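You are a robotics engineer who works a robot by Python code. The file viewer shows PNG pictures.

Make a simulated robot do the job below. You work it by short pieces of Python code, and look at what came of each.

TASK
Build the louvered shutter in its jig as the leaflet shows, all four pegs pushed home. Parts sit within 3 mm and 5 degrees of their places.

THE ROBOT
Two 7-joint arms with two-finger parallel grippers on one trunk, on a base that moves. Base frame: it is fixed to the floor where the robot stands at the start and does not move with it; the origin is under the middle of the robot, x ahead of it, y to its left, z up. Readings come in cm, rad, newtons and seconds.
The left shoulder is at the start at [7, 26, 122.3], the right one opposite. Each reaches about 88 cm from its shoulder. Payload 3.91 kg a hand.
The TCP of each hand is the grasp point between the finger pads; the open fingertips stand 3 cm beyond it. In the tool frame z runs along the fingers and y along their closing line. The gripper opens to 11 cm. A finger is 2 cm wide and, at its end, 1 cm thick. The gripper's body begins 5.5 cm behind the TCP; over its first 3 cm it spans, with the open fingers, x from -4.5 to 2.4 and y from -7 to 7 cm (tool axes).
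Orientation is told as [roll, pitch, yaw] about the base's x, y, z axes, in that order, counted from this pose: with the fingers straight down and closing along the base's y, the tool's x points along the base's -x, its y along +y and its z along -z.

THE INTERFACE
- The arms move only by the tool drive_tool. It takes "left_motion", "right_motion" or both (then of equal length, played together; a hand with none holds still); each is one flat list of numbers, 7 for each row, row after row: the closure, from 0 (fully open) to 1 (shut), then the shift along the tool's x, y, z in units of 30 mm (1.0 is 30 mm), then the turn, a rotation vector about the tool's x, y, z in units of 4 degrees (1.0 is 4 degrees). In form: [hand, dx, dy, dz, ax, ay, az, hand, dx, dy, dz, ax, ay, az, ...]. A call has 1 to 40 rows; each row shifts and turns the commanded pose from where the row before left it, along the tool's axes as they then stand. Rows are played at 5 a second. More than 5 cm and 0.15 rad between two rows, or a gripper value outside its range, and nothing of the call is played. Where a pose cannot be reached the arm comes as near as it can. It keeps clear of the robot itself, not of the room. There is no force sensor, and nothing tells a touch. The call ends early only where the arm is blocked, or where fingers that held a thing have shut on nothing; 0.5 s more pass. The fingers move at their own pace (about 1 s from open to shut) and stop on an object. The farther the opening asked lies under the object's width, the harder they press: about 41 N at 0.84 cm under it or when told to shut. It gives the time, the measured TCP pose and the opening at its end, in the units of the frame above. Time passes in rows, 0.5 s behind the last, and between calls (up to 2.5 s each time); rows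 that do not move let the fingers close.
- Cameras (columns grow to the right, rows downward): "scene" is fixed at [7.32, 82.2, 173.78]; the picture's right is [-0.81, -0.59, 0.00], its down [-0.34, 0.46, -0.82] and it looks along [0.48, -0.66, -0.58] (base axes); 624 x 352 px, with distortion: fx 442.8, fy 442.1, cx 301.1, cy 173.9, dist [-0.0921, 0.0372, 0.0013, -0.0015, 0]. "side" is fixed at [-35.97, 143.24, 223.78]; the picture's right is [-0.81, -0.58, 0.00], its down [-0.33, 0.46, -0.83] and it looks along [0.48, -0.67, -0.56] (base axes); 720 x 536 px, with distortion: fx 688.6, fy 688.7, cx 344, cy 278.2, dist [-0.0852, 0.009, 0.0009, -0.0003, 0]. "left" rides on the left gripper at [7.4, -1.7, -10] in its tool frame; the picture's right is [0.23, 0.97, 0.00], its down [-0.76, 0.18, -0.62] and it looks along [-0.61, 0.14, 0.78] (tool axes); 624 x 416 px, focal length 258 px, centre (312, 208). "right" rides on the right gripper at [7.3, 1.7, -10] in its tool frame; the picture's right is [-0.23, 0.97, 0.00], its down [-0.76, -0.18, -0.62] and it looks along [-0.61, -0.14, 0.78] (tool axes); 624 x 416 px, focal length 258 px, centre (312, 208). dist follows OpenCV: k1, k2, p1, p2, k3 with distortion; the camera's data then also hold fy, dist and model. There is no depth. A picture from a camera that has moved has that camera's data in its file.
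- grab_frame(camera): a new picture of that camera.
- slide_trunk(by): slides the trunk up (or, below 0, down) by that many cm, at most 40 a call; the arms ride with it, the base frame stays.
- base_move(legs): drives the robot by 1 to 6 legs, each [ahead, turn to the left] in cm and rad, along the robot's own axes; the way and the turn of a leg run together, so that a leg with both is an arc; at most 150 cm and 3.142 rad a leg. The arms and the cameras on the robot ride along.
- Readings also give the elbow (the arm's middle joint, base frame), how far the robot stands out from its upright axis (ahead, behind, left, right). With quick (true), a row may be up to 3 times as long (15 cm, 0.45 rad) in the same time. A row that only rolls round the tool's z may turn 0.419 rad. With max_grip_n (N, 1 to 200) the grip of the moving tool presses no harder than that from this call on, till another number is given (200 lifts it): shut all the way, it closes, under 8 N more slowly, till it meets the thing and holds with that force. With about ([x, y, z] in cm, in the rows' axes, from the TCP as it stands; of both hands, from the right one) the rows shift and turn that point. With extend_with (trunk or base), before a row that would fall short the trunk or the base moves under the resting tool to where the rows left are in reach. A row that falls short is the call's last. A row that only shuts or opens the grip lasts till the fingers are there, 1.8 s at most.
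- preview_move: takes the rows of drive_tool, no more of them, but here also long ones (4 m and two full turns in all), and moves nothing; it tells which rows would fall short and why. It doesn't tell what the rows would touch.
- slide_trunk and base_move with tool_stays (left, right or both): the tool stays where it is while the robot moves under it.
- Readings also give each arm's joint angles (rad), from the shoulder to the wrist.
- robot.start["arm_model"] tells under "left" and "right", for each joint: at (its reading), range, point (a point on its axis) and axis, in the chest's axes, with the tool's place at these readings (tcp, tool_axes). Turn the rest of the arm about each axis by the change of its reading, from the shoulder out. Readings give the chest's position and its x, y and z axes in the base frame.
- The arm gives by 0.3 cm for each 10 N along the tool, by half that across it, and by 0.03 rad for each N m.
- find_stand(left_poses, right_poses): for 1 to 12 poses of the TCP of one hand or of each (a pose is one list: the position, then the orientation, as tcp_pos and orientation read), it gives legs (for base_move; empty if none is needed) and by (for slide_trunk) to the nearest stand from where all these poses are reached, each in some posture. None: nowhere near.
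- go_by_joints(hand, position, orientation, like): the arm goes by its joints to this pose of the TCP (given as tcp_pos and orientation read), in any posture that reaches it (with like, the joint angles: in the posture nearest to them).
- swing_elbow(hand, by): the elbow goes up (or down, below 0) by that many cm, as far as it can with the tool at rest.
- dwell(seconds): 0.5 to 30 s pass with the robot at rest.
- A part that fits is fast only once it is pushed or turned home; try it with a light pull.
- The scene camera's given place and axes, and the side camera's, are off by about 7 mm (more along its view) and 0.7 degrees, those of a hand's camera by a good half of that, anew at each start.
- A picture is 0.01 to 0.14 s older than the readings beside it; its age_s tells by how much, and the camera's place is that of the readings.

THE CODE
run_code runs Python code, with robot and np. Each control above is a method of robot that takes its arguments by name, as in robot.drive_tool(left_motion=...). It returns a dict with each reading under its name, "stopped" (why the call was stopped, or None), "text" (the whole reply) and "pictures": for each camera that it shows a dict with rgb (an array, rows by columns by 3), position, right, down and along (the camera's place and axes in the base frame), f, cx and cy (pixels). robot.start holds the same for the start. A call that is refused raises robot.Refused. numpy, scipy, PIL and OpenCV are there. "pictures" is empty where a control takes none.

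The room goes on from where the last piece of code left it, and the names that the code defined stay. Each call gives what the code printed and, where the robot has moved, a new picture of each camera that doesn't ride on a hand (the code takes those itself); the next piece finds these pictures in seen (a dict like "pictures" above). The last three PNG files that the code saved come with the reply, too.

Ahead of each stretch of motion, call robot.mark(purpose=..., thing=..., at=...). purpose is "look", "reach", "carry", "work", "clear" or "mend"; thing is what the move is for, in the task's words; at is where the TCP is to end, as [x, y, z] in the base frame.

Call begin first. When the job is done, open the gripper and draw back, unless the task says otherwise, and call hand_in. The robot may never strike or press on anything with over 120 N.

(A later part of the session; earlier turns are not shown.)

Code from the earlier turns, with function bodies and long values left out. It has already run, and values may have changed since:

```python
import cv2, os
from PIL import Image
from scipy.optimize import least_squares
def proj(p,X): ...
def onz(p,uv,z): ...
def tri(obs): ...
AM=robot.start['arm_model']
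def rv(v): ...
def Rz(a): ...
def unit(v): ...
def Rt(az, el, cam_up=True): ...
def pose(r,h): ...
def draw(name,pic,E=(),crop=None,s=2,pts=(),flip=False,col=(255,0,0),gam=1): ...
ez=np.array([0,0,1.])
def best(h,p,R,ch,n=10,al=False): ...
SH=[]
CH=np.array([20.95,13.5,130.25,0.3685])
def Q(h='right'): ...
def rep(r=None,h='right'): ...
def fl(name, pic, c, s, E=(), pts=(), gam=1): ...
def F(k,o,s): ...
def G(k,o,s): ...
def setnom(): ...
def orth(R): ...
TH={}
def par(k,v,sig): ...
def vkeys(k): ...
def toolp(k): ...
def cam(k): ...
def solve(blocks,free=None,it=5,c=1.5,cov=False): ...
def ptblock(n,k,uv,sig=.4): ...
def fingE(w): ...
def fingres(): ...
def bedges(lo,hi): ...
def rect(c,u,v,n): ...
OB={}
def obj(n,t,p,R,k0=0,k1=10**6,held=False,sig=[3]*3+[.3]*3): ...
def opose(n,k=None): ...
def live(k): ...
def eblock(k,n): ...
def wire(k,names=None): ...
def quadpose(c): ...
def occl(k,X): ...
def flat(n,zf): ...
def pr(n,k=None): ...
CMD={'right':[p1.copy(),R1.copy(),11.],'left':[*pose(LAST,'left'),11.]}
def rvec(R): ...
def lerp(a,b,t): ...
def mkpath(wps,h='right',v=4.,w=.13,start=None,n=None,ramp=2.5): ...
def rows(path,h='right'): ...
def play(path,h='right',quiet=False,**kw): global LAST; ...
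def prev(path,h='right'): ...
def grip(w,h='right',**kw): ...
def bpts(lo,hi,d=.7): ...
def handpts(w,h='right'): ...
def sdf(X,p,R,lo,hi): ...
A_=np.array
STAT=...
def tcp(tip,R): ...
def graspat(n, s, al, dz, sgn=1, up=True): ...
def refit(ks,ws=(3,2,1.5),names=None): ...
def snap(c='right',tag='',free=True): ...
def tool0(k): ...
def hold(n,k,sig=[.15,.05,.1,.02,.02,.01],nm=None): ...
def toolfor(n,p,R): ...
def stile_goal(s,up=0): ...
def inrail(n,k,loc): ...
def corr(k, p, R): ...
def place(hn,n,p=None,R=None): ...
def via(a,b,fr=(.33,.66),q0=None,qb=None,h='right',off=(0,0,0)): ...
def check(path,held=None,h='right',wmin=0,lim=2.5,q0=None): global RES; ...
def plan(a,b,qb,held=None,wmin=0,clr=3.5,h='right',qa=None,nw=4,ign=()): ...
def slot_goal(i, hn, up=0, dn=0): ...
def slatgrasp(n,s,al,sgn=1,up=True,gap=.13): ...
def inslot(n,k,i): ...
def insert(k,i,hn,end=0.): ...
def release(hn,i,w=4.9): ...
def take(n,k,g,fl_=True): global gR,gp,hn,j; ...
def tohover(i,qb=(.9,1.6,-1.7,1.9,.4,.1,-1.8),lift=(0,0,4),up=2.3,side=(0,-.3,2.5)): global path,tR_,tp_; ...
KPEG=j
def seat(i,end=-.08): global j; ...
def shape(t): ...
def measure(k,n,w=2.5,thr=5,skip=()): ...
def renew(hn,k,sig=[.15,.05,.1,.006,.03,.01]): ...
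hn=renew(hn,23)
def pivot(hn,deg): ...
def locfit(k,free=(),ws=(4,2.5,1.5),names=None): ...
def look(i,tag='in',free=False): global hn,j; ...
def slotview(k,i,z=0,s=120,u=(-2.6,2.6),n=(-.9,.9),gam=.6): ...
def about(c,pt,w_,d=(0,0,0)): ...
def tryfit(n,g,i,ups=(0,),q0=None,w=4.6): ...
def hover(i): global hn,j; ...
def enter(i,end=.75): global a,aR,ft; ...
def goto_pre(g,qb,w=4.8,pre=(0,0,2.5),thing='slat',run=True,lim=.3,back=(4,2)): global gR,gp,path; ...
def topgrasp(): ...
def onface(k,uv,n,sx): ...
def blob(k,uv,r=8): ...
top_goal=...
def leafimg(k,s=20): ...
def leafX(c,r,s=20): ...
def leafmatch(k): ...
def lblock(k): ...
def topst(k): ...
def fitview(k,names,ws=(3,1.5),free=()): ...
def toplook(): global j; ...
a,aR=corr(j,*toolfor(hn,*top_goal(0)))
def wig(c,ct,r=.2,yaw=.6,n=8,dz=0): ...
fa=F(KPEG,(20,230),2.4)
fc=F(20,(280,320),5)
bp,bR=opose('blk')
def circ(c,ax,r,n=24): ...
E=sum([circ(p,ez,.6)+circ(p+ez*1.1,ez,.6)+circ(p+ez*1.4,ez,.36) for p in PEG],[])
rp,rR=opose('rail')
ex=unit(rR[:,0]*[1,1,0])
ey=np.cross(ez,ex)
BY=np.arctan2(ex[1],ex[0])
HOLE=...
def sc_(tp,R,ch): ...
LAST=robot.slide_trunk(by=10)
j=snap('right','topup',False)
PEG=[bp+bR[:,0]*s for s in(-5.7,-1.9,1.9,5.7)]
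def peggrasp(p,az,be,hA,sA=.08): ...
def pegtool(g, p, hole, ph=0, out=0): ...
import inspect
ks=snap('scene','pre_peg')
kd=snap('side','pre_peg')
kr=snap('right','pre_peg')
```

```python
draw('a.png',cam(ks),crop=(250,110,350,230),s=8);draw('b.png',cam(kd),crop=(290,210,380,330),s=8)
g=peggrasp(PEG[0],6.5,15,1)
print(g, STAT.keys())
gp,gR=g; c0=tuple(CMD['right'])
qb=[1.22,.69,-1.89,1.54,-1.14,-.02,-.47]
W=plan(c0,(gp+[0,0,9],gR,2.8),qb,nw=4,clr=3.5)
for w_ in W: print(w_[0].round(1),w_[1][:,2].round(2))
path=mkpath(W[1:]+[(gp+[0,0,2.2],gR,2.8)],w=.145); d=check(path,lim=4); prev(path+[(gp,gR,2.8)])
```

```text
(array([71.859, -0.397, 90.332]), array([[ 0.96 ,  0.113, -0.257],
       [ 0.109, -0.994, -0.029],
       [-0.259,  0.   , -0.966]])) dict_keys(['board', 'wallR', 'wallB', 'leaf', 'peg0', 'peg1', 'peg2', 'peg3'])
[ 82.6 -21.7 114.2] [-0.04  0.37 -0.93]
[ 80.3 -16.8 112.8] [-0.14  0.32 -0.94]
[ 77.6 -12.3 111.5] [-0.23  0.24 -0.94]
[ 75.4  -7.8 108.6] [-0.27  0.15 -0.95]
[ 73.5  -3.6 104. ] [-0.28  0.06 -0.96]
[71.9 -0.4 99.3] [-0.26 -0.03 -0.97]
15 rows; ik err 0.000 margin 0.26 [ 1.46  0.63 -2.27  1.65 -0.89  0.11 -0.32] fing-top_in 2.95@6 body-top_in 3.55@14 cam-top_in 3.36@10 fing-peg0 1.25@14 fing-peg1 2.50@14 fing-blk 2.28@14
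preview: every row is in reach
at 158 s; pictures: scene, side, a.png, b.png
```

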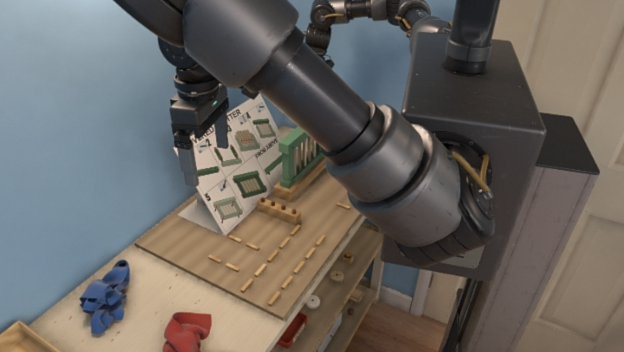

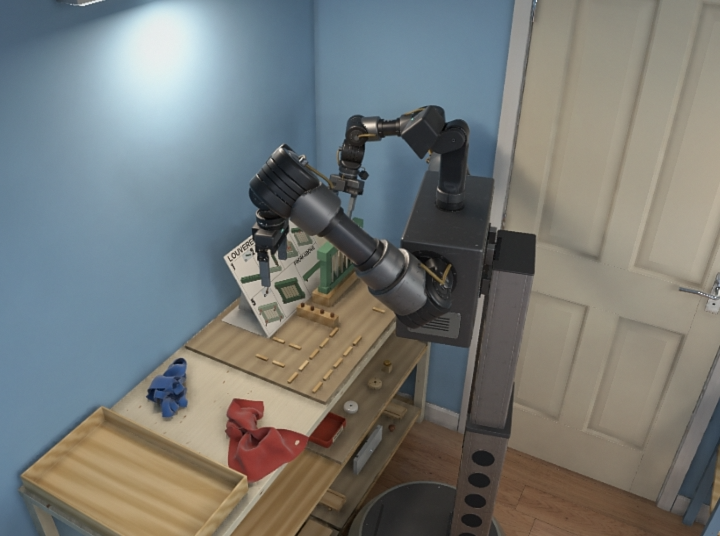

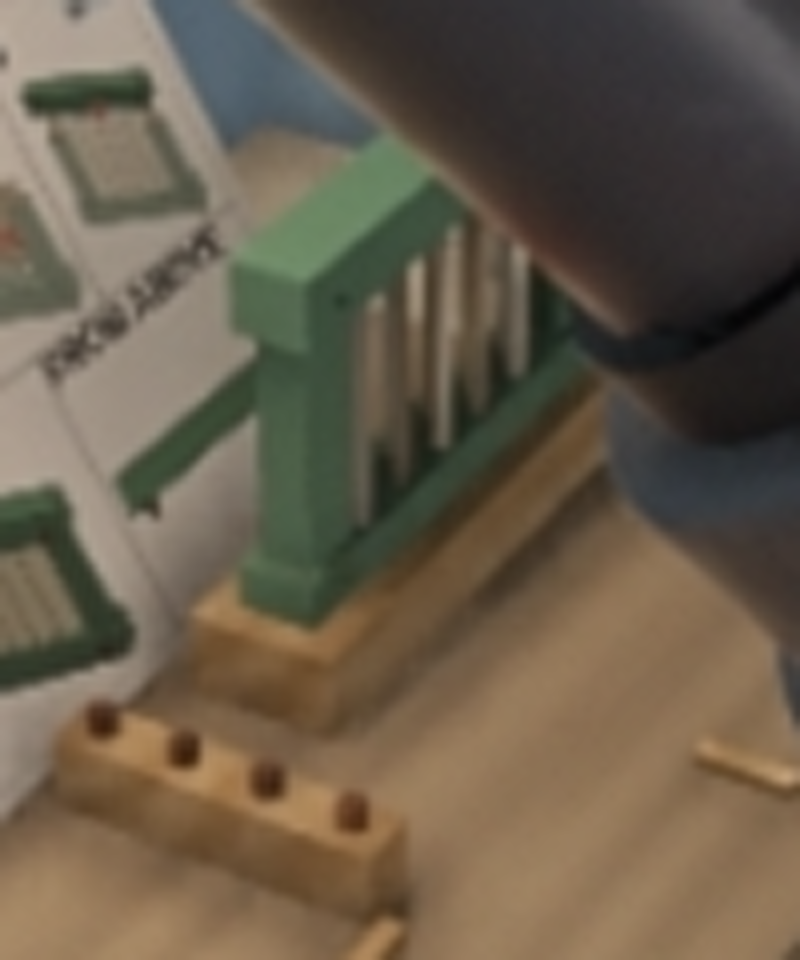

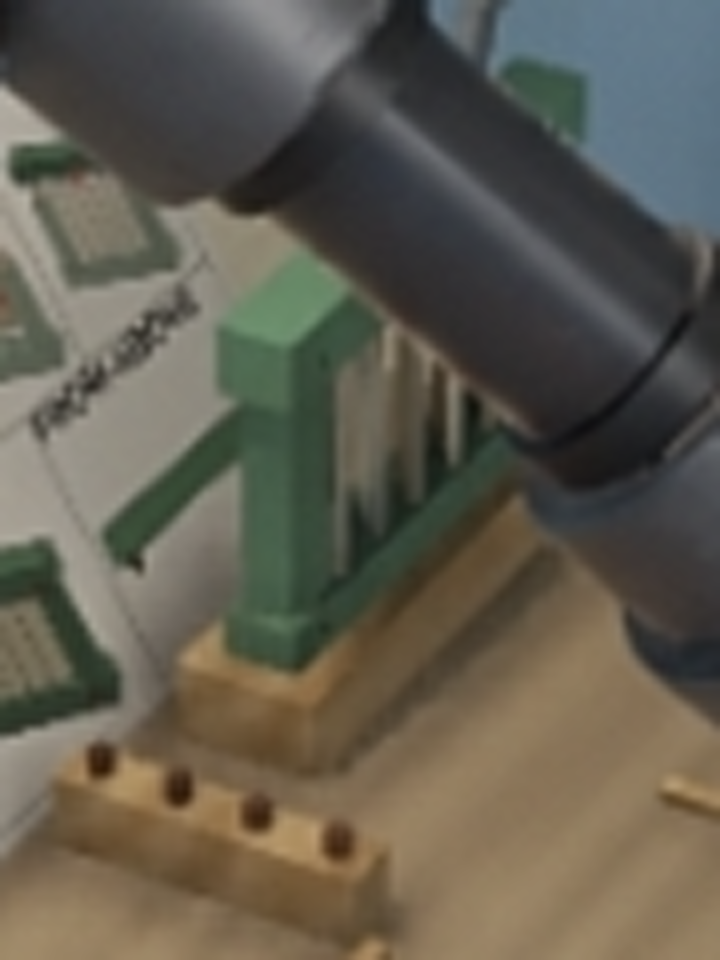

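```python
robot.mark(purpose='reach',thing='peg',at=gp.tolist()); play(path)
k=snap('right','peg0pre'); print(k, LAST.get('chest',None))
def pegwire(p,ax,L=3.2,r=.3):
    return circ(p,ax,.65)+circ(p+ax*1.0,ax,.65)+circ(p+ax*1.35,ax,.39)+(circ(p-ax*L,ax,r) if L else [])
E=wire(k)
for p in PEG: E=list(E)+list(pegwire(p,ez,0))
draw('a.png',cam(k),E,s=2,flip=True);draw('b.png',cam(k),s=2,flip=True)
```

```text
t 161.9 stopped None [71.89, -0.53, 92.63] [0.005, -0.26, -3.029] w 2.8 q [1.422, 0.651, -2.185, 1.639, -0.965, 0.08, -0.344] elb [73.2, -16.49, 134.27] chest [21.04, 13.45, 140.34]
   err [ 0.03 -0.13  0.1 ] [-0.26 -0.13  0.02]
63 None
at 162 s; pictures: scene, side, a.png, b.png
```

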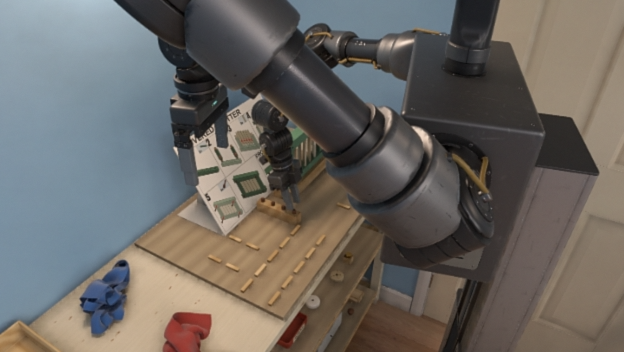

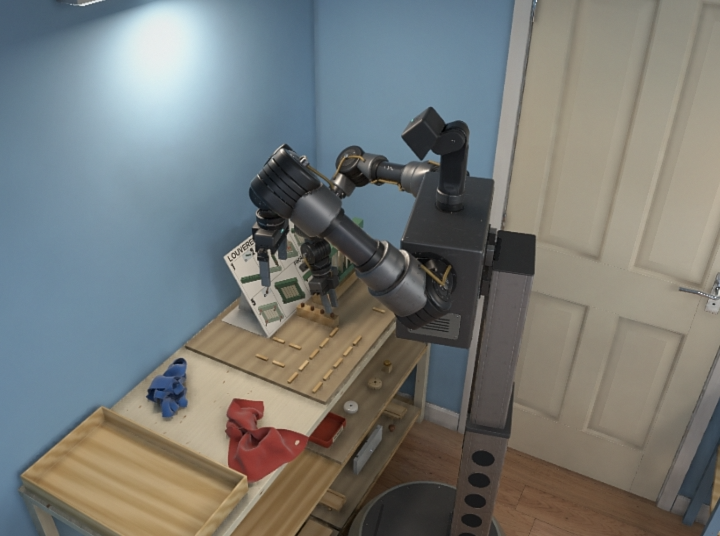

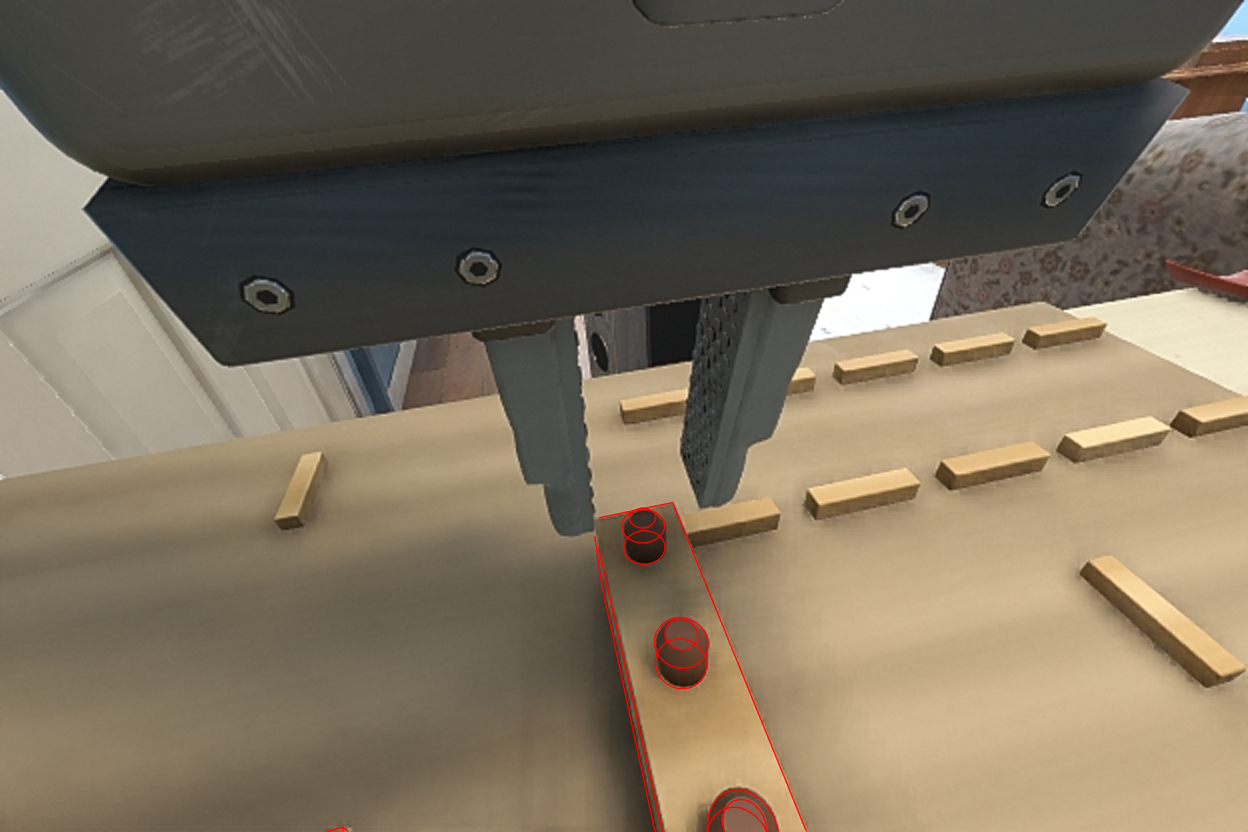

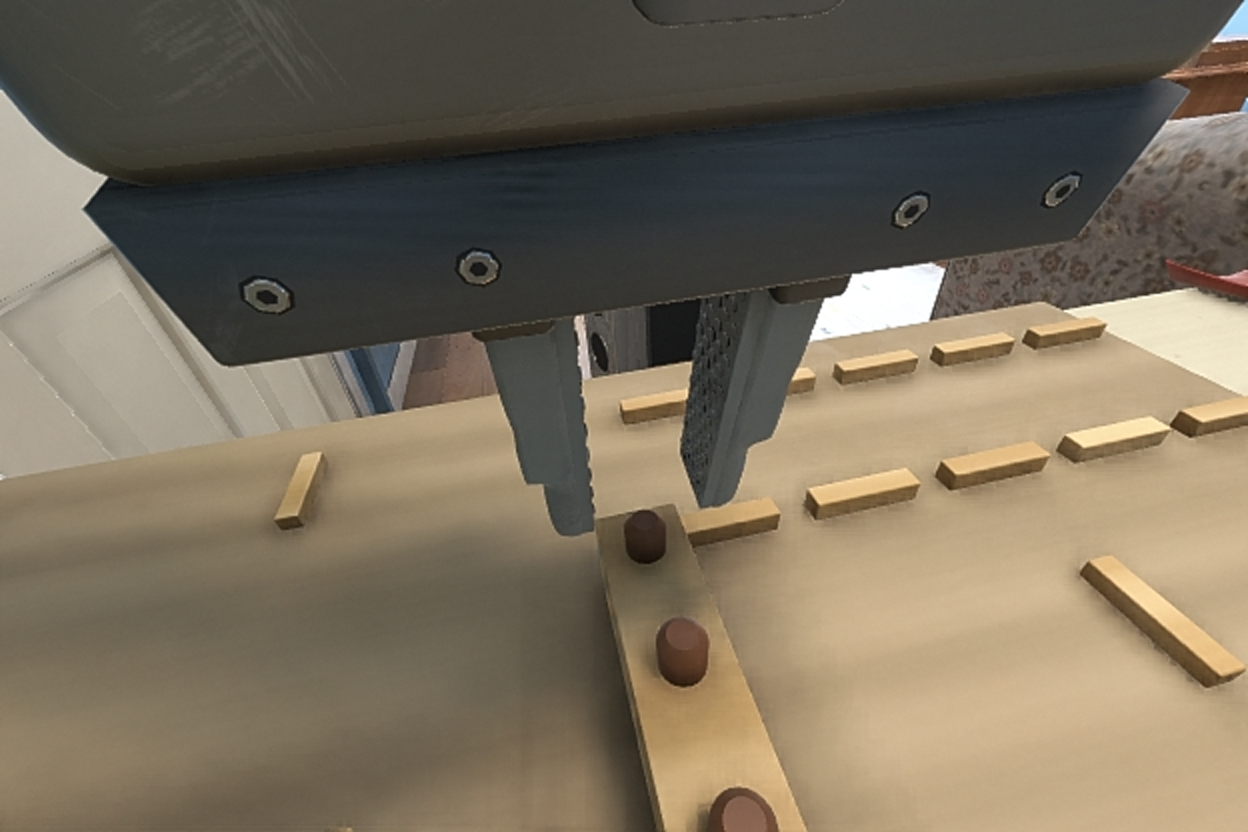

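```python
locfit(k,names=['blk'])
from scipy.spatial import ConvexHull
from scipy.ndimage import map_coordinates
def ring(c,ax,r,n=48):
    a=unit(np.cross(ax,[.31,.52,.2])); b=np.cross(ax,a); t=np.linspace(0,2*np.pi,n,endpoint=False)[:,None]; return c+r*(np.cos(t)*a+np.sin(t)*b)
def hull(C,p,ax,prof):
    u=proj(C,np.vstack([ring(p+ax*z,ax,r) for z,r in prof])); h=ConvexHull(u); return u[h.vertices],h.equations
def hulledge(img,V,w=2.5,n=40):
    V=np.vstack([V,V[:1]]); s=np.r_[0,np.cumsum(np.linalg.norm(np.diff(V,axis=0),axis=1))]; out=[]; c=V.mean(0)
    f=lambda t:np.array([np.interp(t%s[-1],s,V[:,0]),np.interp(t%s[-1],s,V[:,1])])
    for t in np.linspace(0,s[-1],n,endpoint=False):
        u=f(t); d=unit(f(t+.7)-f(t-.7)); nn=np.array([d[1],-d[0]]); nn*=np.sign(nn@(u-c)); o=np.arange(-w-.5,w+.51,.1); X=u+o[:,None]*nn
        pr_=np.array([map_coordinates(img[:,:,i].astype(float),[X[:,1],X[:,0]],order=3,prefilter=False,mode='nearest') for i in range(3)]).T
        g=np.linalg.norm(pr_[10:]-pr_[:-10],axis=1); j=g.argmax()
        if 0<j<len(g)-1 and g[j]>8 and 2<u[1]<413: out.append(np.r_[X[j+5],g[j]])
    return np.array(out)
HP=np.array([.65,1.0,1.35,.39])
hprof=lambda d:[(0,d[0]),(d[1],d[0]),(d[2],d[3])]
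C=cam(k); obs=[hulledge(SH[k]['rgb'],hull(C,PEG[i],ez,hprof(HP))[0]) for i in range(3)]
def res(x):
    r=[]
    for i in range(3):
        eq=hull(C,PEG[i]+[x[0],x[1],0],ez,hprof(x[2:]))[1]; r.append((obs[i][:,:2]@eq[:,:2].T+eq[:,2]).max(1))
    return np.r_[np.concatenate(r),(x[2:]-HP)*3]
s_=least_squares(res,np.r_[0,0,HP],loss='soft_l1',f_scale=.3); print(s_.x,np.std(s_.fun),[len(o) for o in obs])
def hullE(img,V,crop,s,flip=True,col=(255,0,0)):
    u=((V-crop[:2]+.5)*s-.5)
    if flip: u=np.array([img.shape[1]-1,img.shape[0]-1])-u
    img=np.ascontiguousarray(img); cv2.polylines(img,[(u*16).astype(np.int32)],True,col,1,cv2.LINE_AA,4); return img
crop=(220,0,340,180); a=draw(None,C,crop=crop,s=6,flip=True); b=a.copy()
for i in range(3): a=hullE(a,hull(C,PEG[i]+[*s_.x[:2],0],ez,hprof(s_.x[2:]))[0],np.array(crop),6)
Image.fromarray(np.hstack([a,b])).save('a.png')
print(toolp(k)[0]-CMD['right'][0],np.degrees(rvec(toolp(k)[1]@CMD['right'][1].T)))
```

```text
fit (0.545, 57) v [ 0.004 -0.046  0.049 -0.    -0.    -0.   ]
[-0.063  0.003  0.651  0.92   1.28   0.371] 0.407304206758216 [40, 40, 16]
[ 0.047 -0.095  0.089] [-0.15  -0.107  0.017]
at 162 s; pictures: a.png
```

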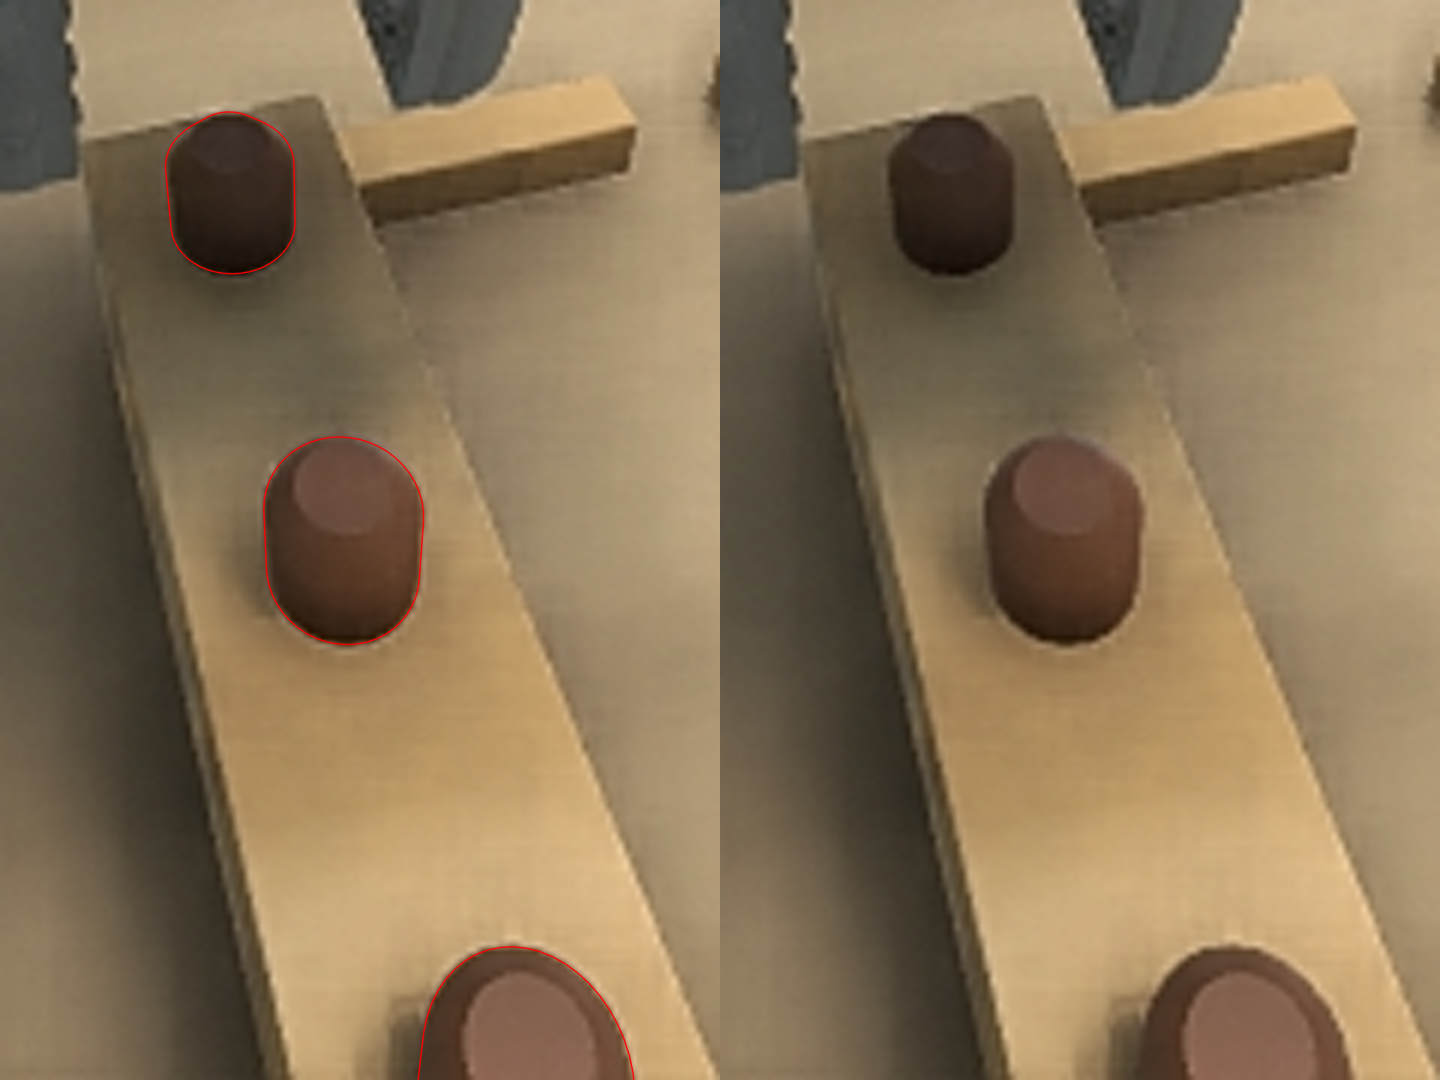

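```python
HP=np.array([.65,.92,1.28,.375]); PEG=[p+[-.04,0,0] for p in PEG]
g=peggrasp(PEG[0],6.5,15,1,.04); cp,cR=corr(k,*g)
robot.mark(purpose='reach',thing='peg',at=g[0].tolist())
play(mkpath([(cp,cR,2.4)],v=1.2)); k1=snap('right','peg0at'); grip(0); k2=snap('right','peg0grip',free=False)
Image.fromarray(np.hstack([fl(None,cam(kk),(250,180,390,300),5,gam=.7) for kk in (k1,k2)])).save('a.png')
```

```text
t 163.0 stopped None [71.86, -0.32, 90.27] [-0.006, -0.264, -3.03] w 2.48 q [1.386, 0.625, -2.215, 1.581, -0.909, 0.091, -0.367] elb [73.32, -16.07, 132.79] chest [20.95, 13.46, 140.14]
   err [ 0.09 -0.02  0.07] [ 0.17  0.06 -0.18]
t 163.6 stopped None [71.88, -0.29, 90.26] [-0.006, -0.264, -3.03] w 1.13 q [1.386, 0.625, -2.215, 1.581, -0.909, 0.093, -0.368] elb [73.32, -16.07, 132.79] chest [20.95, 13.49, 140.14]
   err [0.11 0.01 0.06] [ 0.17  0.06 -0.18]
at 164 s; pictures: scene, side, a.png
```

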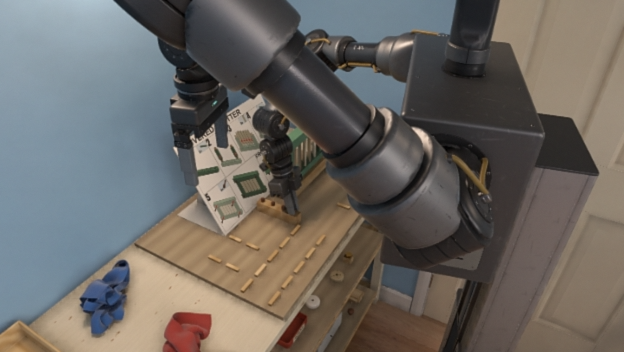

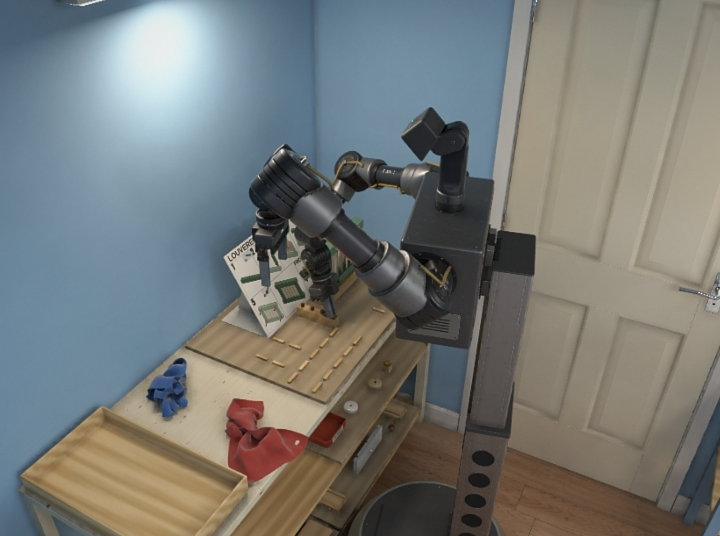

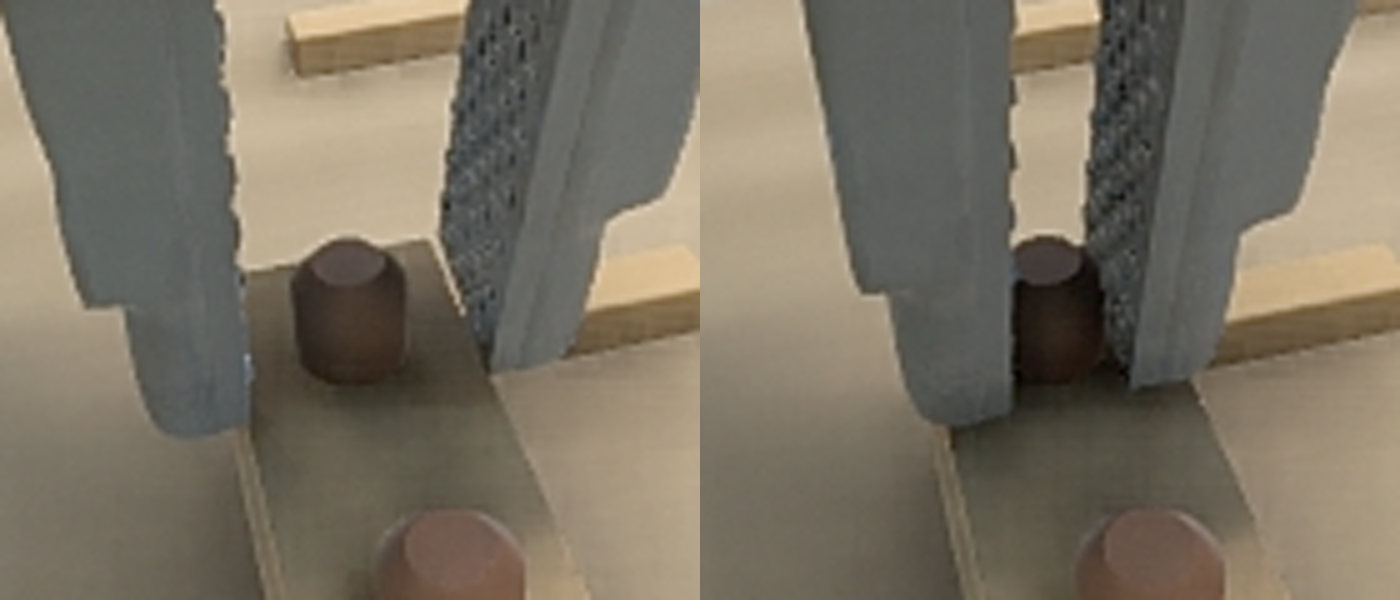

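```python
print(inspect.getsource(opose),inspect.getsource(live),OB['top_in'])
if '_opose2' not in globals(): _opose2=opose; _shape2=shape
PH={}
def opose(n,*a,**kw):
    if n=='pegH': return PH['p'],PH['R']
    return _opose2(n,*a,**kw)
def shape(t):
    if t=='peg': return (np.zeros((0,4,3)),[(np.array([-.6,-.6,0]),np.array([.6,.6,1.28])),(np.array([-.3,-.3,-PL]),np.array([.3,.3,0]))])
    return _shape2(t)
PL=3.5
def sethold(p,ax):
    y=unit(np.cross(ax,[1,0,0])); PH.update(p=np.array(p),ax=np.array(ax),R=np.array([np.cross(y,ax),y,ax]).T)
sethold(g[1].T@(PEG[0]-g[0]),g[1].T@ez); print(PH)
```

```text
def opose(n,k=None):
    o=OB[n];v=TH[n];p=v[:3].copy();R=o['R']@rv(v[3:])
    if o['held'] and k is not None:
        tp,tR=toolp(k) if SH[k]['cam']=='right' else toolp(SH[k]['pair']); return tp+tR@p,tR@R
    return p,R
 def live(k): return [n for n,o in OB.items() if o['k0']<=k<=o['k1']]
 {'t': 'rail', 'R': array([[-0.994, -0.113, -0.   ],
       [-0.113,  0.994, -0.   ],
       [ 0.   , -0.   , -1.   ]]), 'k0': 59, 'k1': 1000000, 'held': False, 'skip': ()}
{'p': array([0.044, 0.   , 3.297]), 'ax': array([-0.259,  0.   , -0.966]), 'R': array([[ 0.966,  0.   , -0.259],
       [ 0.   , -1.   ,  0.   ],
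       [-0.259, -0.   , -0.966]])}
at 164 s; pictures: none, as the robot has not moved
```

```python
OB['pegH']={'t':'peg','R':np.eye(3),'k0':-5,'k1':-4,'held':True,'skip':()}
STAT.pop('peg0',None)
def pegcarry(g,p,hole,ph,qb,out=4.8):
    global path,hov
    c0=tuple(CMD['right']); hov=pegtool(g,p,hole,ph,out); far=pegtool(g,p,hole,ph,out+1.5)
    up=(c0[0]+ez*7.2,c0[1],0)
    W=plan(up,(far[0]+ez*1.5*(hole[0]=='B'),far[1],0),qb,held='pegH',wmin=1.2,nw=4,clr=3)
    for w_ in W: print(w_[0].round(1),w_[1][:,2].round(2))
    path=mkpath([(c0[0]+ez*3.6,c0[1],0),(c0[0]+ez*5.5,c0[1],0)]+W[1:]+[(*hov,0)],w=.13,v=3,ramp=4); check(path[4:],held='pegH',wmin=1.2,lim=3)
    hm=pegtool(g,p,hole,ph,-.6); ins=mkpath([(*hm,0)],v=2,start=path[-1]); check(path+ins,wmin=1.2,lim=1.5); return prev(path+ins)
pegcarry(g,PEG[0],'BL',0,[.17,.84,-1.48,1.55,1.31,-.47,-2.23]); print(np.array(AM['right']['range']))
for p_ in path[:9]: print(p_[0].round(2),p_[1][:,2].round(3))
```

```text
[71.8 -0.3 97.4] [-0.26 -0.03 -0.97]
[71.5  1.9 96.6] [-0.1   0.4  -0.91]
[71.4  2.1 96.3] [ 0.17  0.65 -0.74]
[70.2  0.2 95.4] [ 0.45  0.7  -0.56]
[70.5 -2.8 93.9] [ 0.74  0.56 -0.39]
[ 70.1 -12.1  91. ] [ 0.96  0.11 -0.26]
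19 rows; ik err 0.000 margin 0.03 [ 0.06  0.83 -1.47  1.62  1.41 -0.41 -2.32] held-peg1 2.87@0 held-blk 2.34@0 body-top_in 2.93@2 cam-top_in 2.53@7 held-rail 1.30@18 held-jig 0.75@18 held-stL_in 2.15@18 held-S1 2.83@18
28 rows; ik err 0.000 margin 0.03 [ 0.16  0.84 -1.44  1.54  1.27 -0.46 -2.22] fing-blk 0.59@0 fing-rail -0.46@27 fing-jig 0.12@26 fing-stL_in 0.21@27 fing-S1 0.67@27
preview: every row is in reach
[[-1.152  2.967]
 [-0.401  2.566]
 [-2.566  2.566]
 [ 0.035  2.513]
 [-1.466  1.466]
 [-2.007  2.007]
 [-3.002  3.002]]
[71.77 -0.3  90.85] [-0.259 -0.027 -0.966]
[71.77 -0.3  92.22] [-0.259 -0.027 -0.966]
[71.77 -0.3  94.3 ] [-0.259 -0.027 -0.966]
[71.73  0.09 95.75] [-0.227  0.049 -0.973]
[71.66  0.62 96.08] [-0.186  0.152 -0.971]
[71.6   1.14 96.29] [-0.147  0.255 -0.956]
[71.54  1.57 96.43] [-0.099  0.354 -0.93 ]
[71.48  1.87 96.49] [-0.039  0.445 -0.894]
[71.43  2.   96.44] [ 0.034  0.525 -0.851]
at 164 s; pictures: scene, side
```

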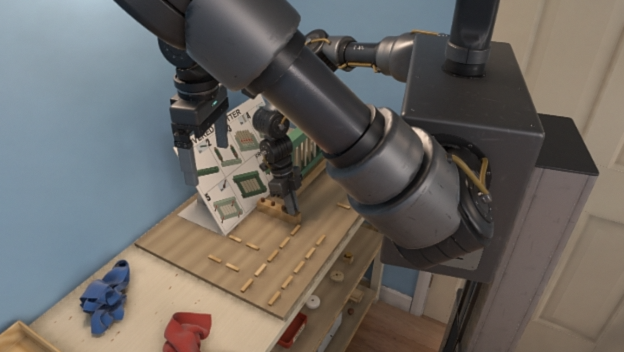

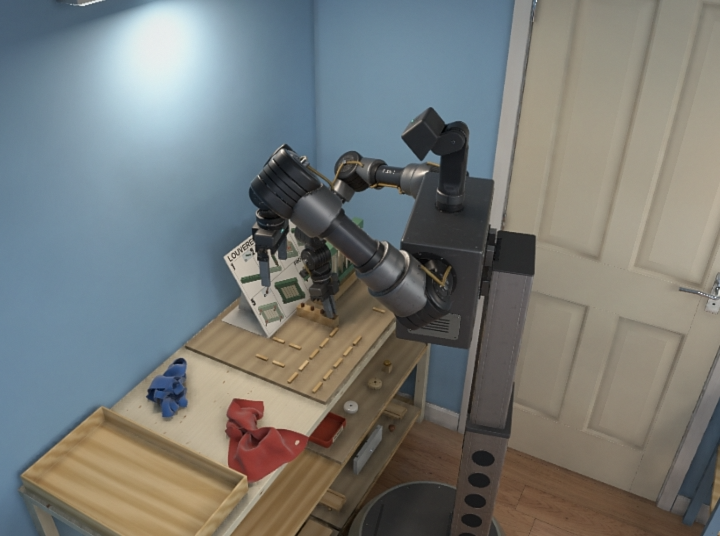

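```python
c0=tuple(CMD['right']); far=pegtool(g,PEG[0],'BL',0,6.0); hov=pegtool(g,PEG[0],'BL',0,4.5)
W=plan((c0[0]+ez*7.5,c0[1],0),(far[0]+ez*1.5,far[1],0),[.17,.84,-1.48,1.55,1.31,-.47,-2.23],held='pegH',wmin=1.2,nw=4,clr=3.5)
path=mkpath([(c0[0]+ez*3.6,c0[1],0),(c0[0]+ez*6,c0[1],0)]+W[1:]+[(*hov,0)],w=.115,v=2.8,ramp=4); d=check(path[4:],held='pegH',wmin=1.2,lim=3)
if d>.5 and prev(path):
    robot.mark(purpose='carry',thing='peg',at=pegtool(g,PEG[0],'BL',0,0)[0].tolist()); play(path)
    k=snap('right','peg0hov'); print(k)
    tp,tR=toolp(k); E=list(wire(k))+pegwire(tp+tR@PH['p'],tR@PH['ax'])+circ(HOLE['BL'],ex,.33)
    draw('a.png',cam(k),E,s=2,flip=False);draw('b.png',cam(k),s=2,flip=False,gam=.75)
```

```text
21 rows; ik err 0.000 margin 0.03 [ 0.07  0.83 -1.48  1.61  1.41 -0.42 -2.32] held-blk 2.68@0 held-peg1 3.00@14 held-rail 1.00@20 held-jig 0.75@20 held-stL_in 1.88@20 held-S1 2.63@20
preview: every row is in reach
t 169.1 stopped None [71.94, -12.06, 89.67] [-0.011, 1.308, -3.042] w 1.13 q [0.051, 0.834, -1.436, 1.627, 1.393, -0.408, -2.323] elb [47.6, -32.13, 112.75] chest [21.04, 13.39, 140.24]
   err [ 0.07 -0.16  0.14] [ 0.16  0.07 -0.17]
66
at 169 s; pictures: scene, side, a.png, b.png
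```

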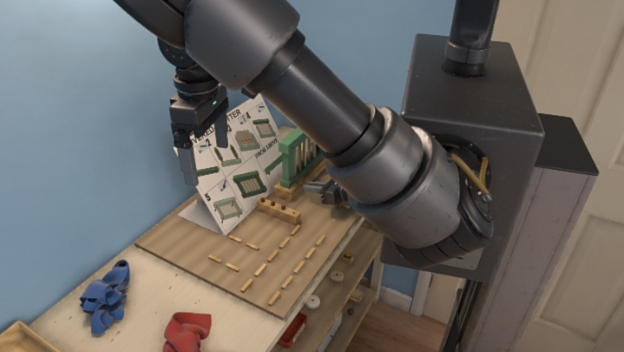

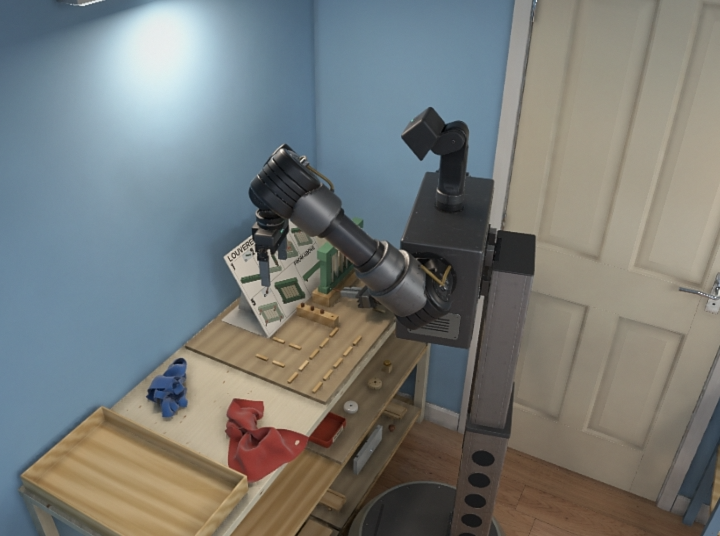

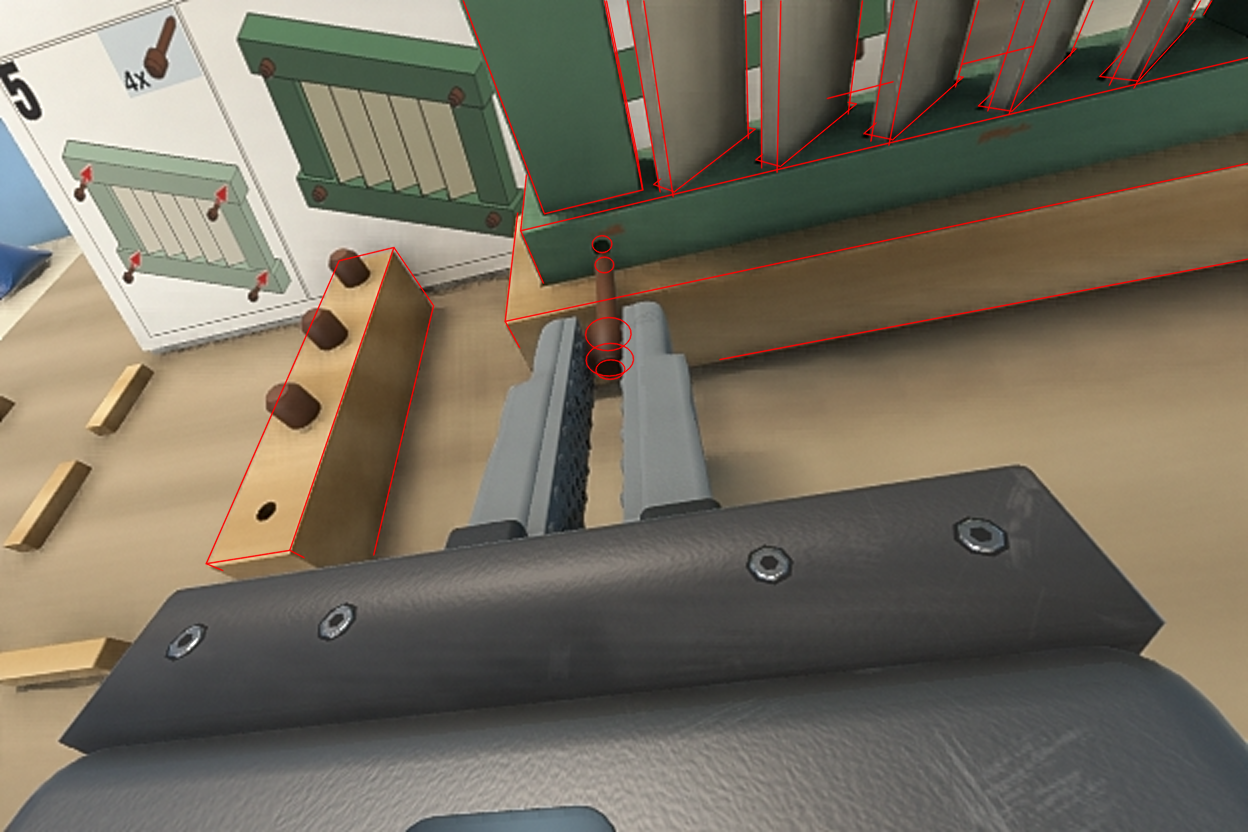

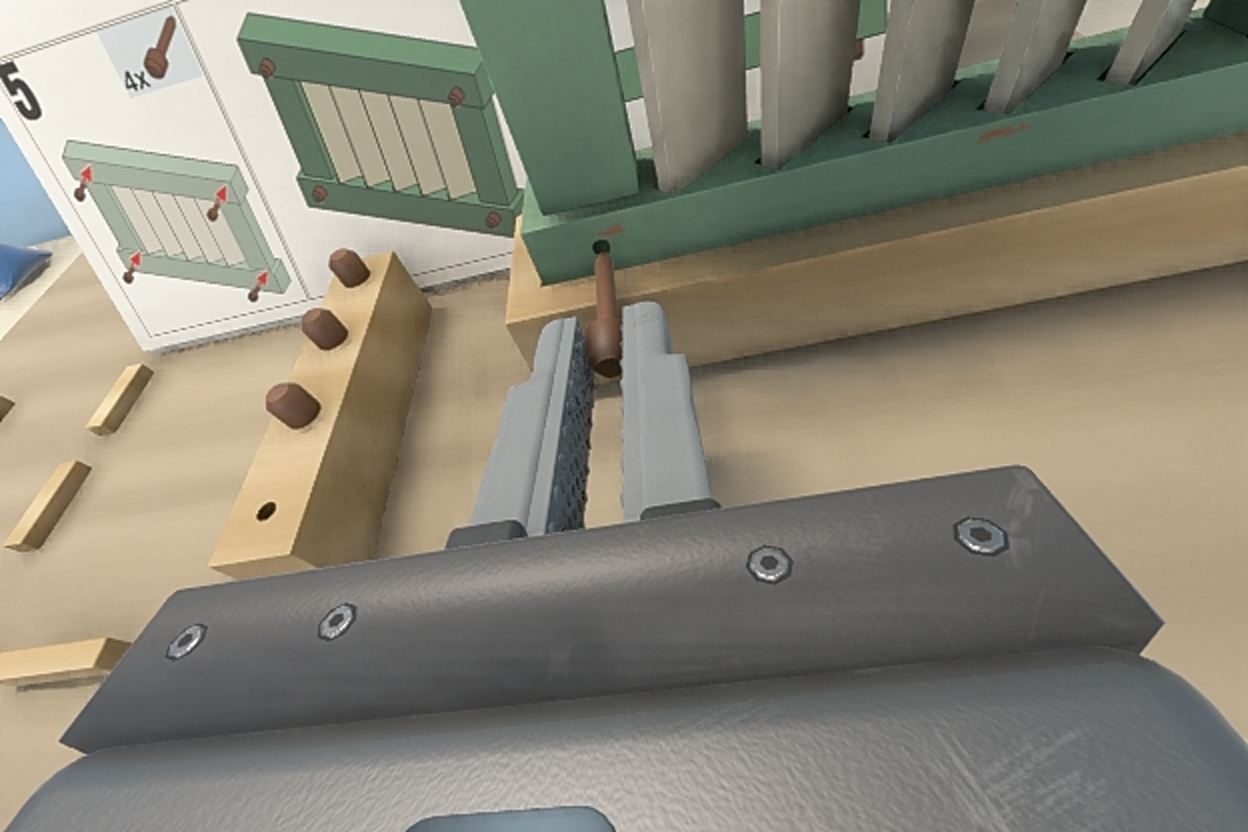

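```python
fitview(k,['rail','jig','blk','stL_in'])
tp,tR=toolp(k); C=cam(k); E=pegwire(tp+tR@PH['p'],tR@PH['ax'],3.5)+circ(HOLE['BL'],ex,.33)
crop=(275,105,330,200)
Image.fromarray(np.hstack([draw(None,C,E,crop,10,gam=.7),draw(None,C,(),crop,10,gam=.7)])).save('a.png')
Image.fromarray(np.hstack([draw(None,cam(kk),(),(280,155,330,200),10,gam=.6) for kk in (k1,k2,k)])).save('b.png')
draw('c.png',C,(),(45,0,105,50),14)
RB=np.array([ex,ey,ez]).T
print('head in hole frame',(tp+tR@PH['p']-HOLE['BL'])@RB,'axis',(tR@PH['ax'])@RB)
```

```text
fit (0.435, 454) 13 v [ 0.051 -0.007  0.043  0.002 -0.002 -0.003]
head in hole frame [-4.423 -0.073  0.143] axis [-1.     0.004 -0.001]
at 169 s; pictures: a.png, b.png, c.png
```

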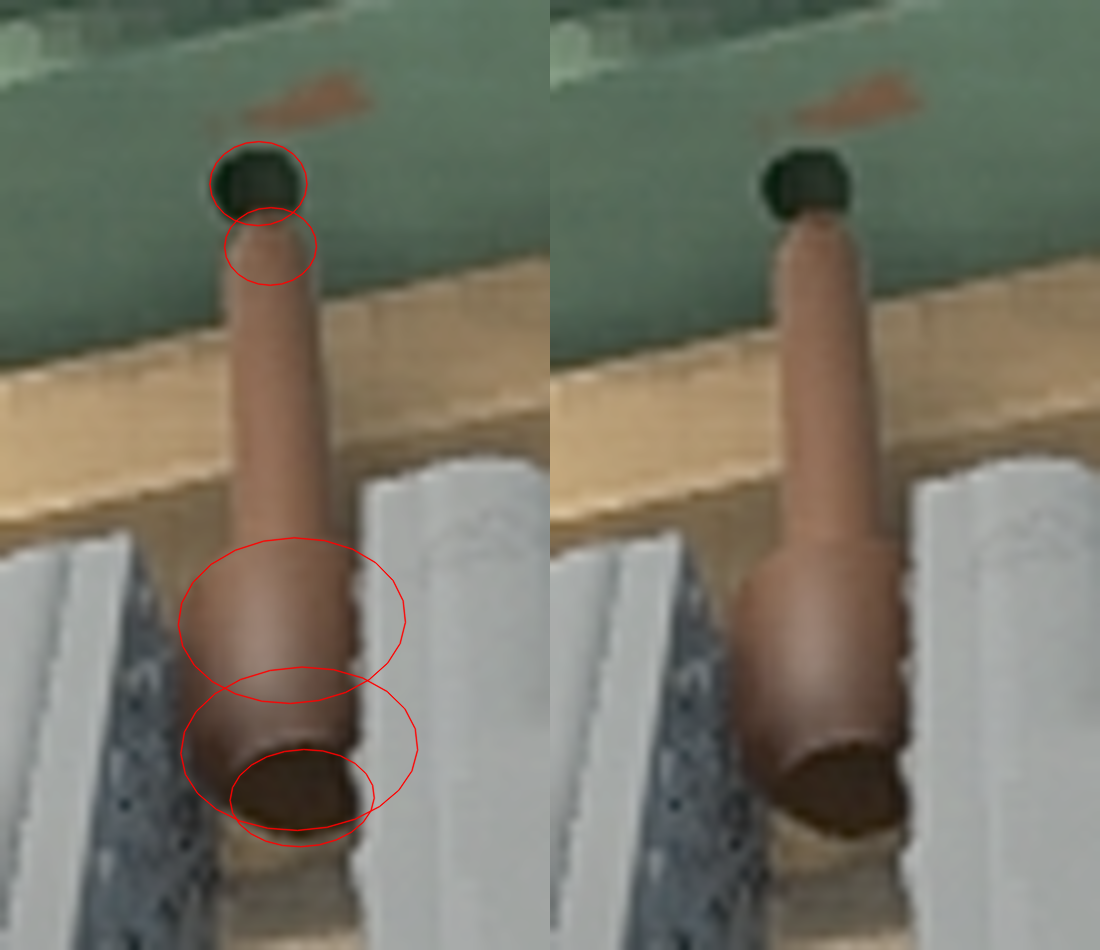

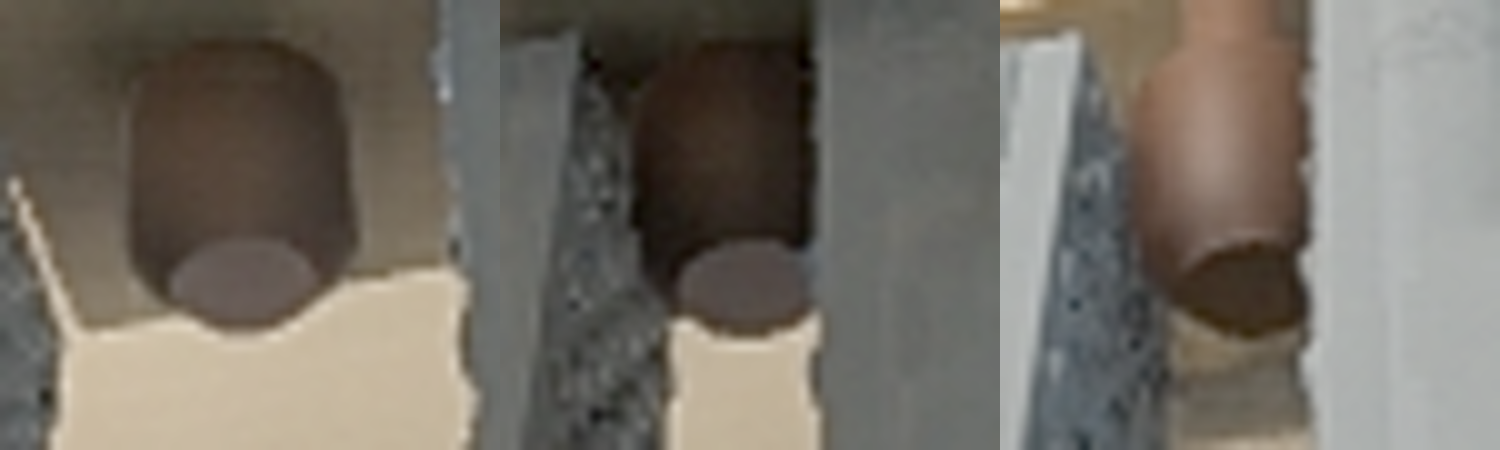

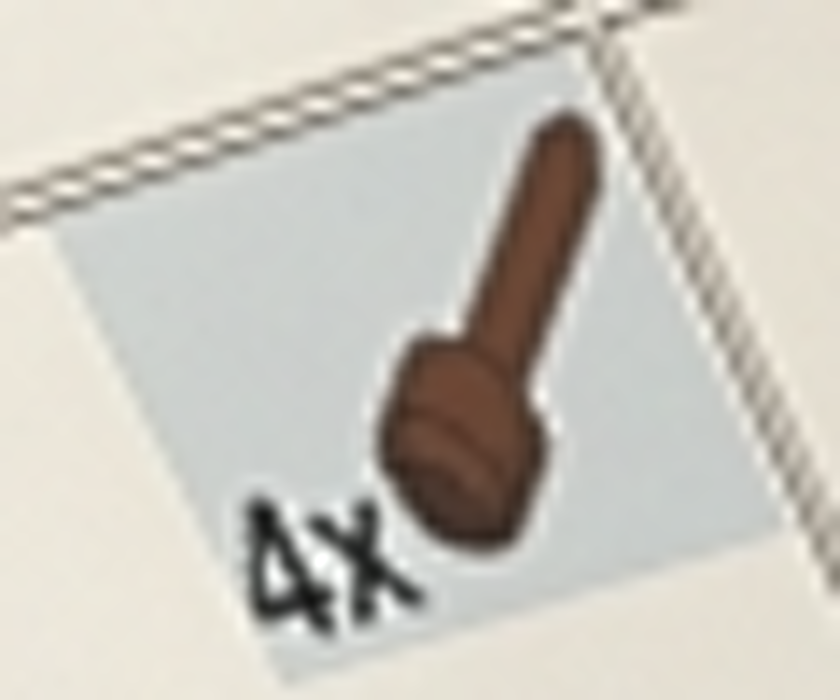

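```python
locfit(k1,names=['blk'])
views=[(63,0),(63,1),(63,2),(64,0),(64,1),(66,1),(66,2),(66,3)]
OBS={v:hulledge(SH[v[0]]['rgb'],hull(cam(v[0]),PEG[v[1]],ez,hprof(HP))[0],w=2) for v in views}
TOP={v:hulledge(SH[v[0]]['rgb'],hull(cam(v[0]),PEG[v[1]],ez,[(HP[2],HP[3])])[0],w=1.8,n=24) for v in views[:5]}
CC={kk:cam(kk) for kk in (63,64,66)}
def hd(C,p,ax,prof,o):
    eq=hull(C,p,ax,prof)[1]; return (o[:,:2]@eq[:,:2].T+eq[:,2]).max(1)
def res(x):
    r=[]; off={63:x[7:10],64:x[10:13],66:x[13:16]}
    for v in views:
        p=PEG[v[1]]+x[:3]+off[v[0]]; r.append(hd(CC[v[0]],p,ez,hprof(x[3:7]),OBS[v]))
        if v in TOP and len(TOP[v]): r.append(hd(CC[v[0]],p,ez,[(x[5],x[6])],TOP[v]))
    return np.r_[np.concatenate(r),x[7:]/.1]
s_=least_squares(res,np.r_[0,0,0,HP,np.zeros(9)],loss='soft_l1',f_scale=.3); print(s_.x,np.std(s_.fun))
print('block hole',onz(cam(66),blob(66,(133,255.5),8),PEG[0][2]),PEG[0])
print(TH['d_blk'],opose('blk')[0],TH['d_rail'],STAT['board'])
p64=PEG[0]+s_.x[:3]+s_.x[10:13]; tp_,tR_=toolp(64); print('in hand',tR_.T@(p64-tp_),tR_.T@ez)
```

```text
fit (0.603, 45) v [ 0.006 -0.065  0.054 -0.    -0.    -0.   ]
[-0.036  0.022 -0.057  0.64   0.968  1.287  0.4   -0.011 -0.014 -0.017 -0.023  0.009 -0.014  0.084  0.004  0.071] 0.27900723855504533
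block hole [71.066 -0.464 87.096] [71.014 -0.489 87.096]
[14.545  2.791  3.585] [76.717  0.164 87.096] [ 3.559 25.913  3.321 10.495  1.18   2.4    3.299 -0.871  4.018  0.929] (array([80. ,  0. , 83.5]), array([[ 0.993, -0.117,  0.   ],
       [ 0.117,  0.993,  0.   ],
       [ 0.   ,  0.   ,  1.   ]]), array([-27, -49,  -5]), array([ 30, 100,   0]))
in hand [ 0.005 -0.038  3.41 ] [-0.26  -0.004 -0.966]
at 169 s; pictures: none, as the robot has not moved
```

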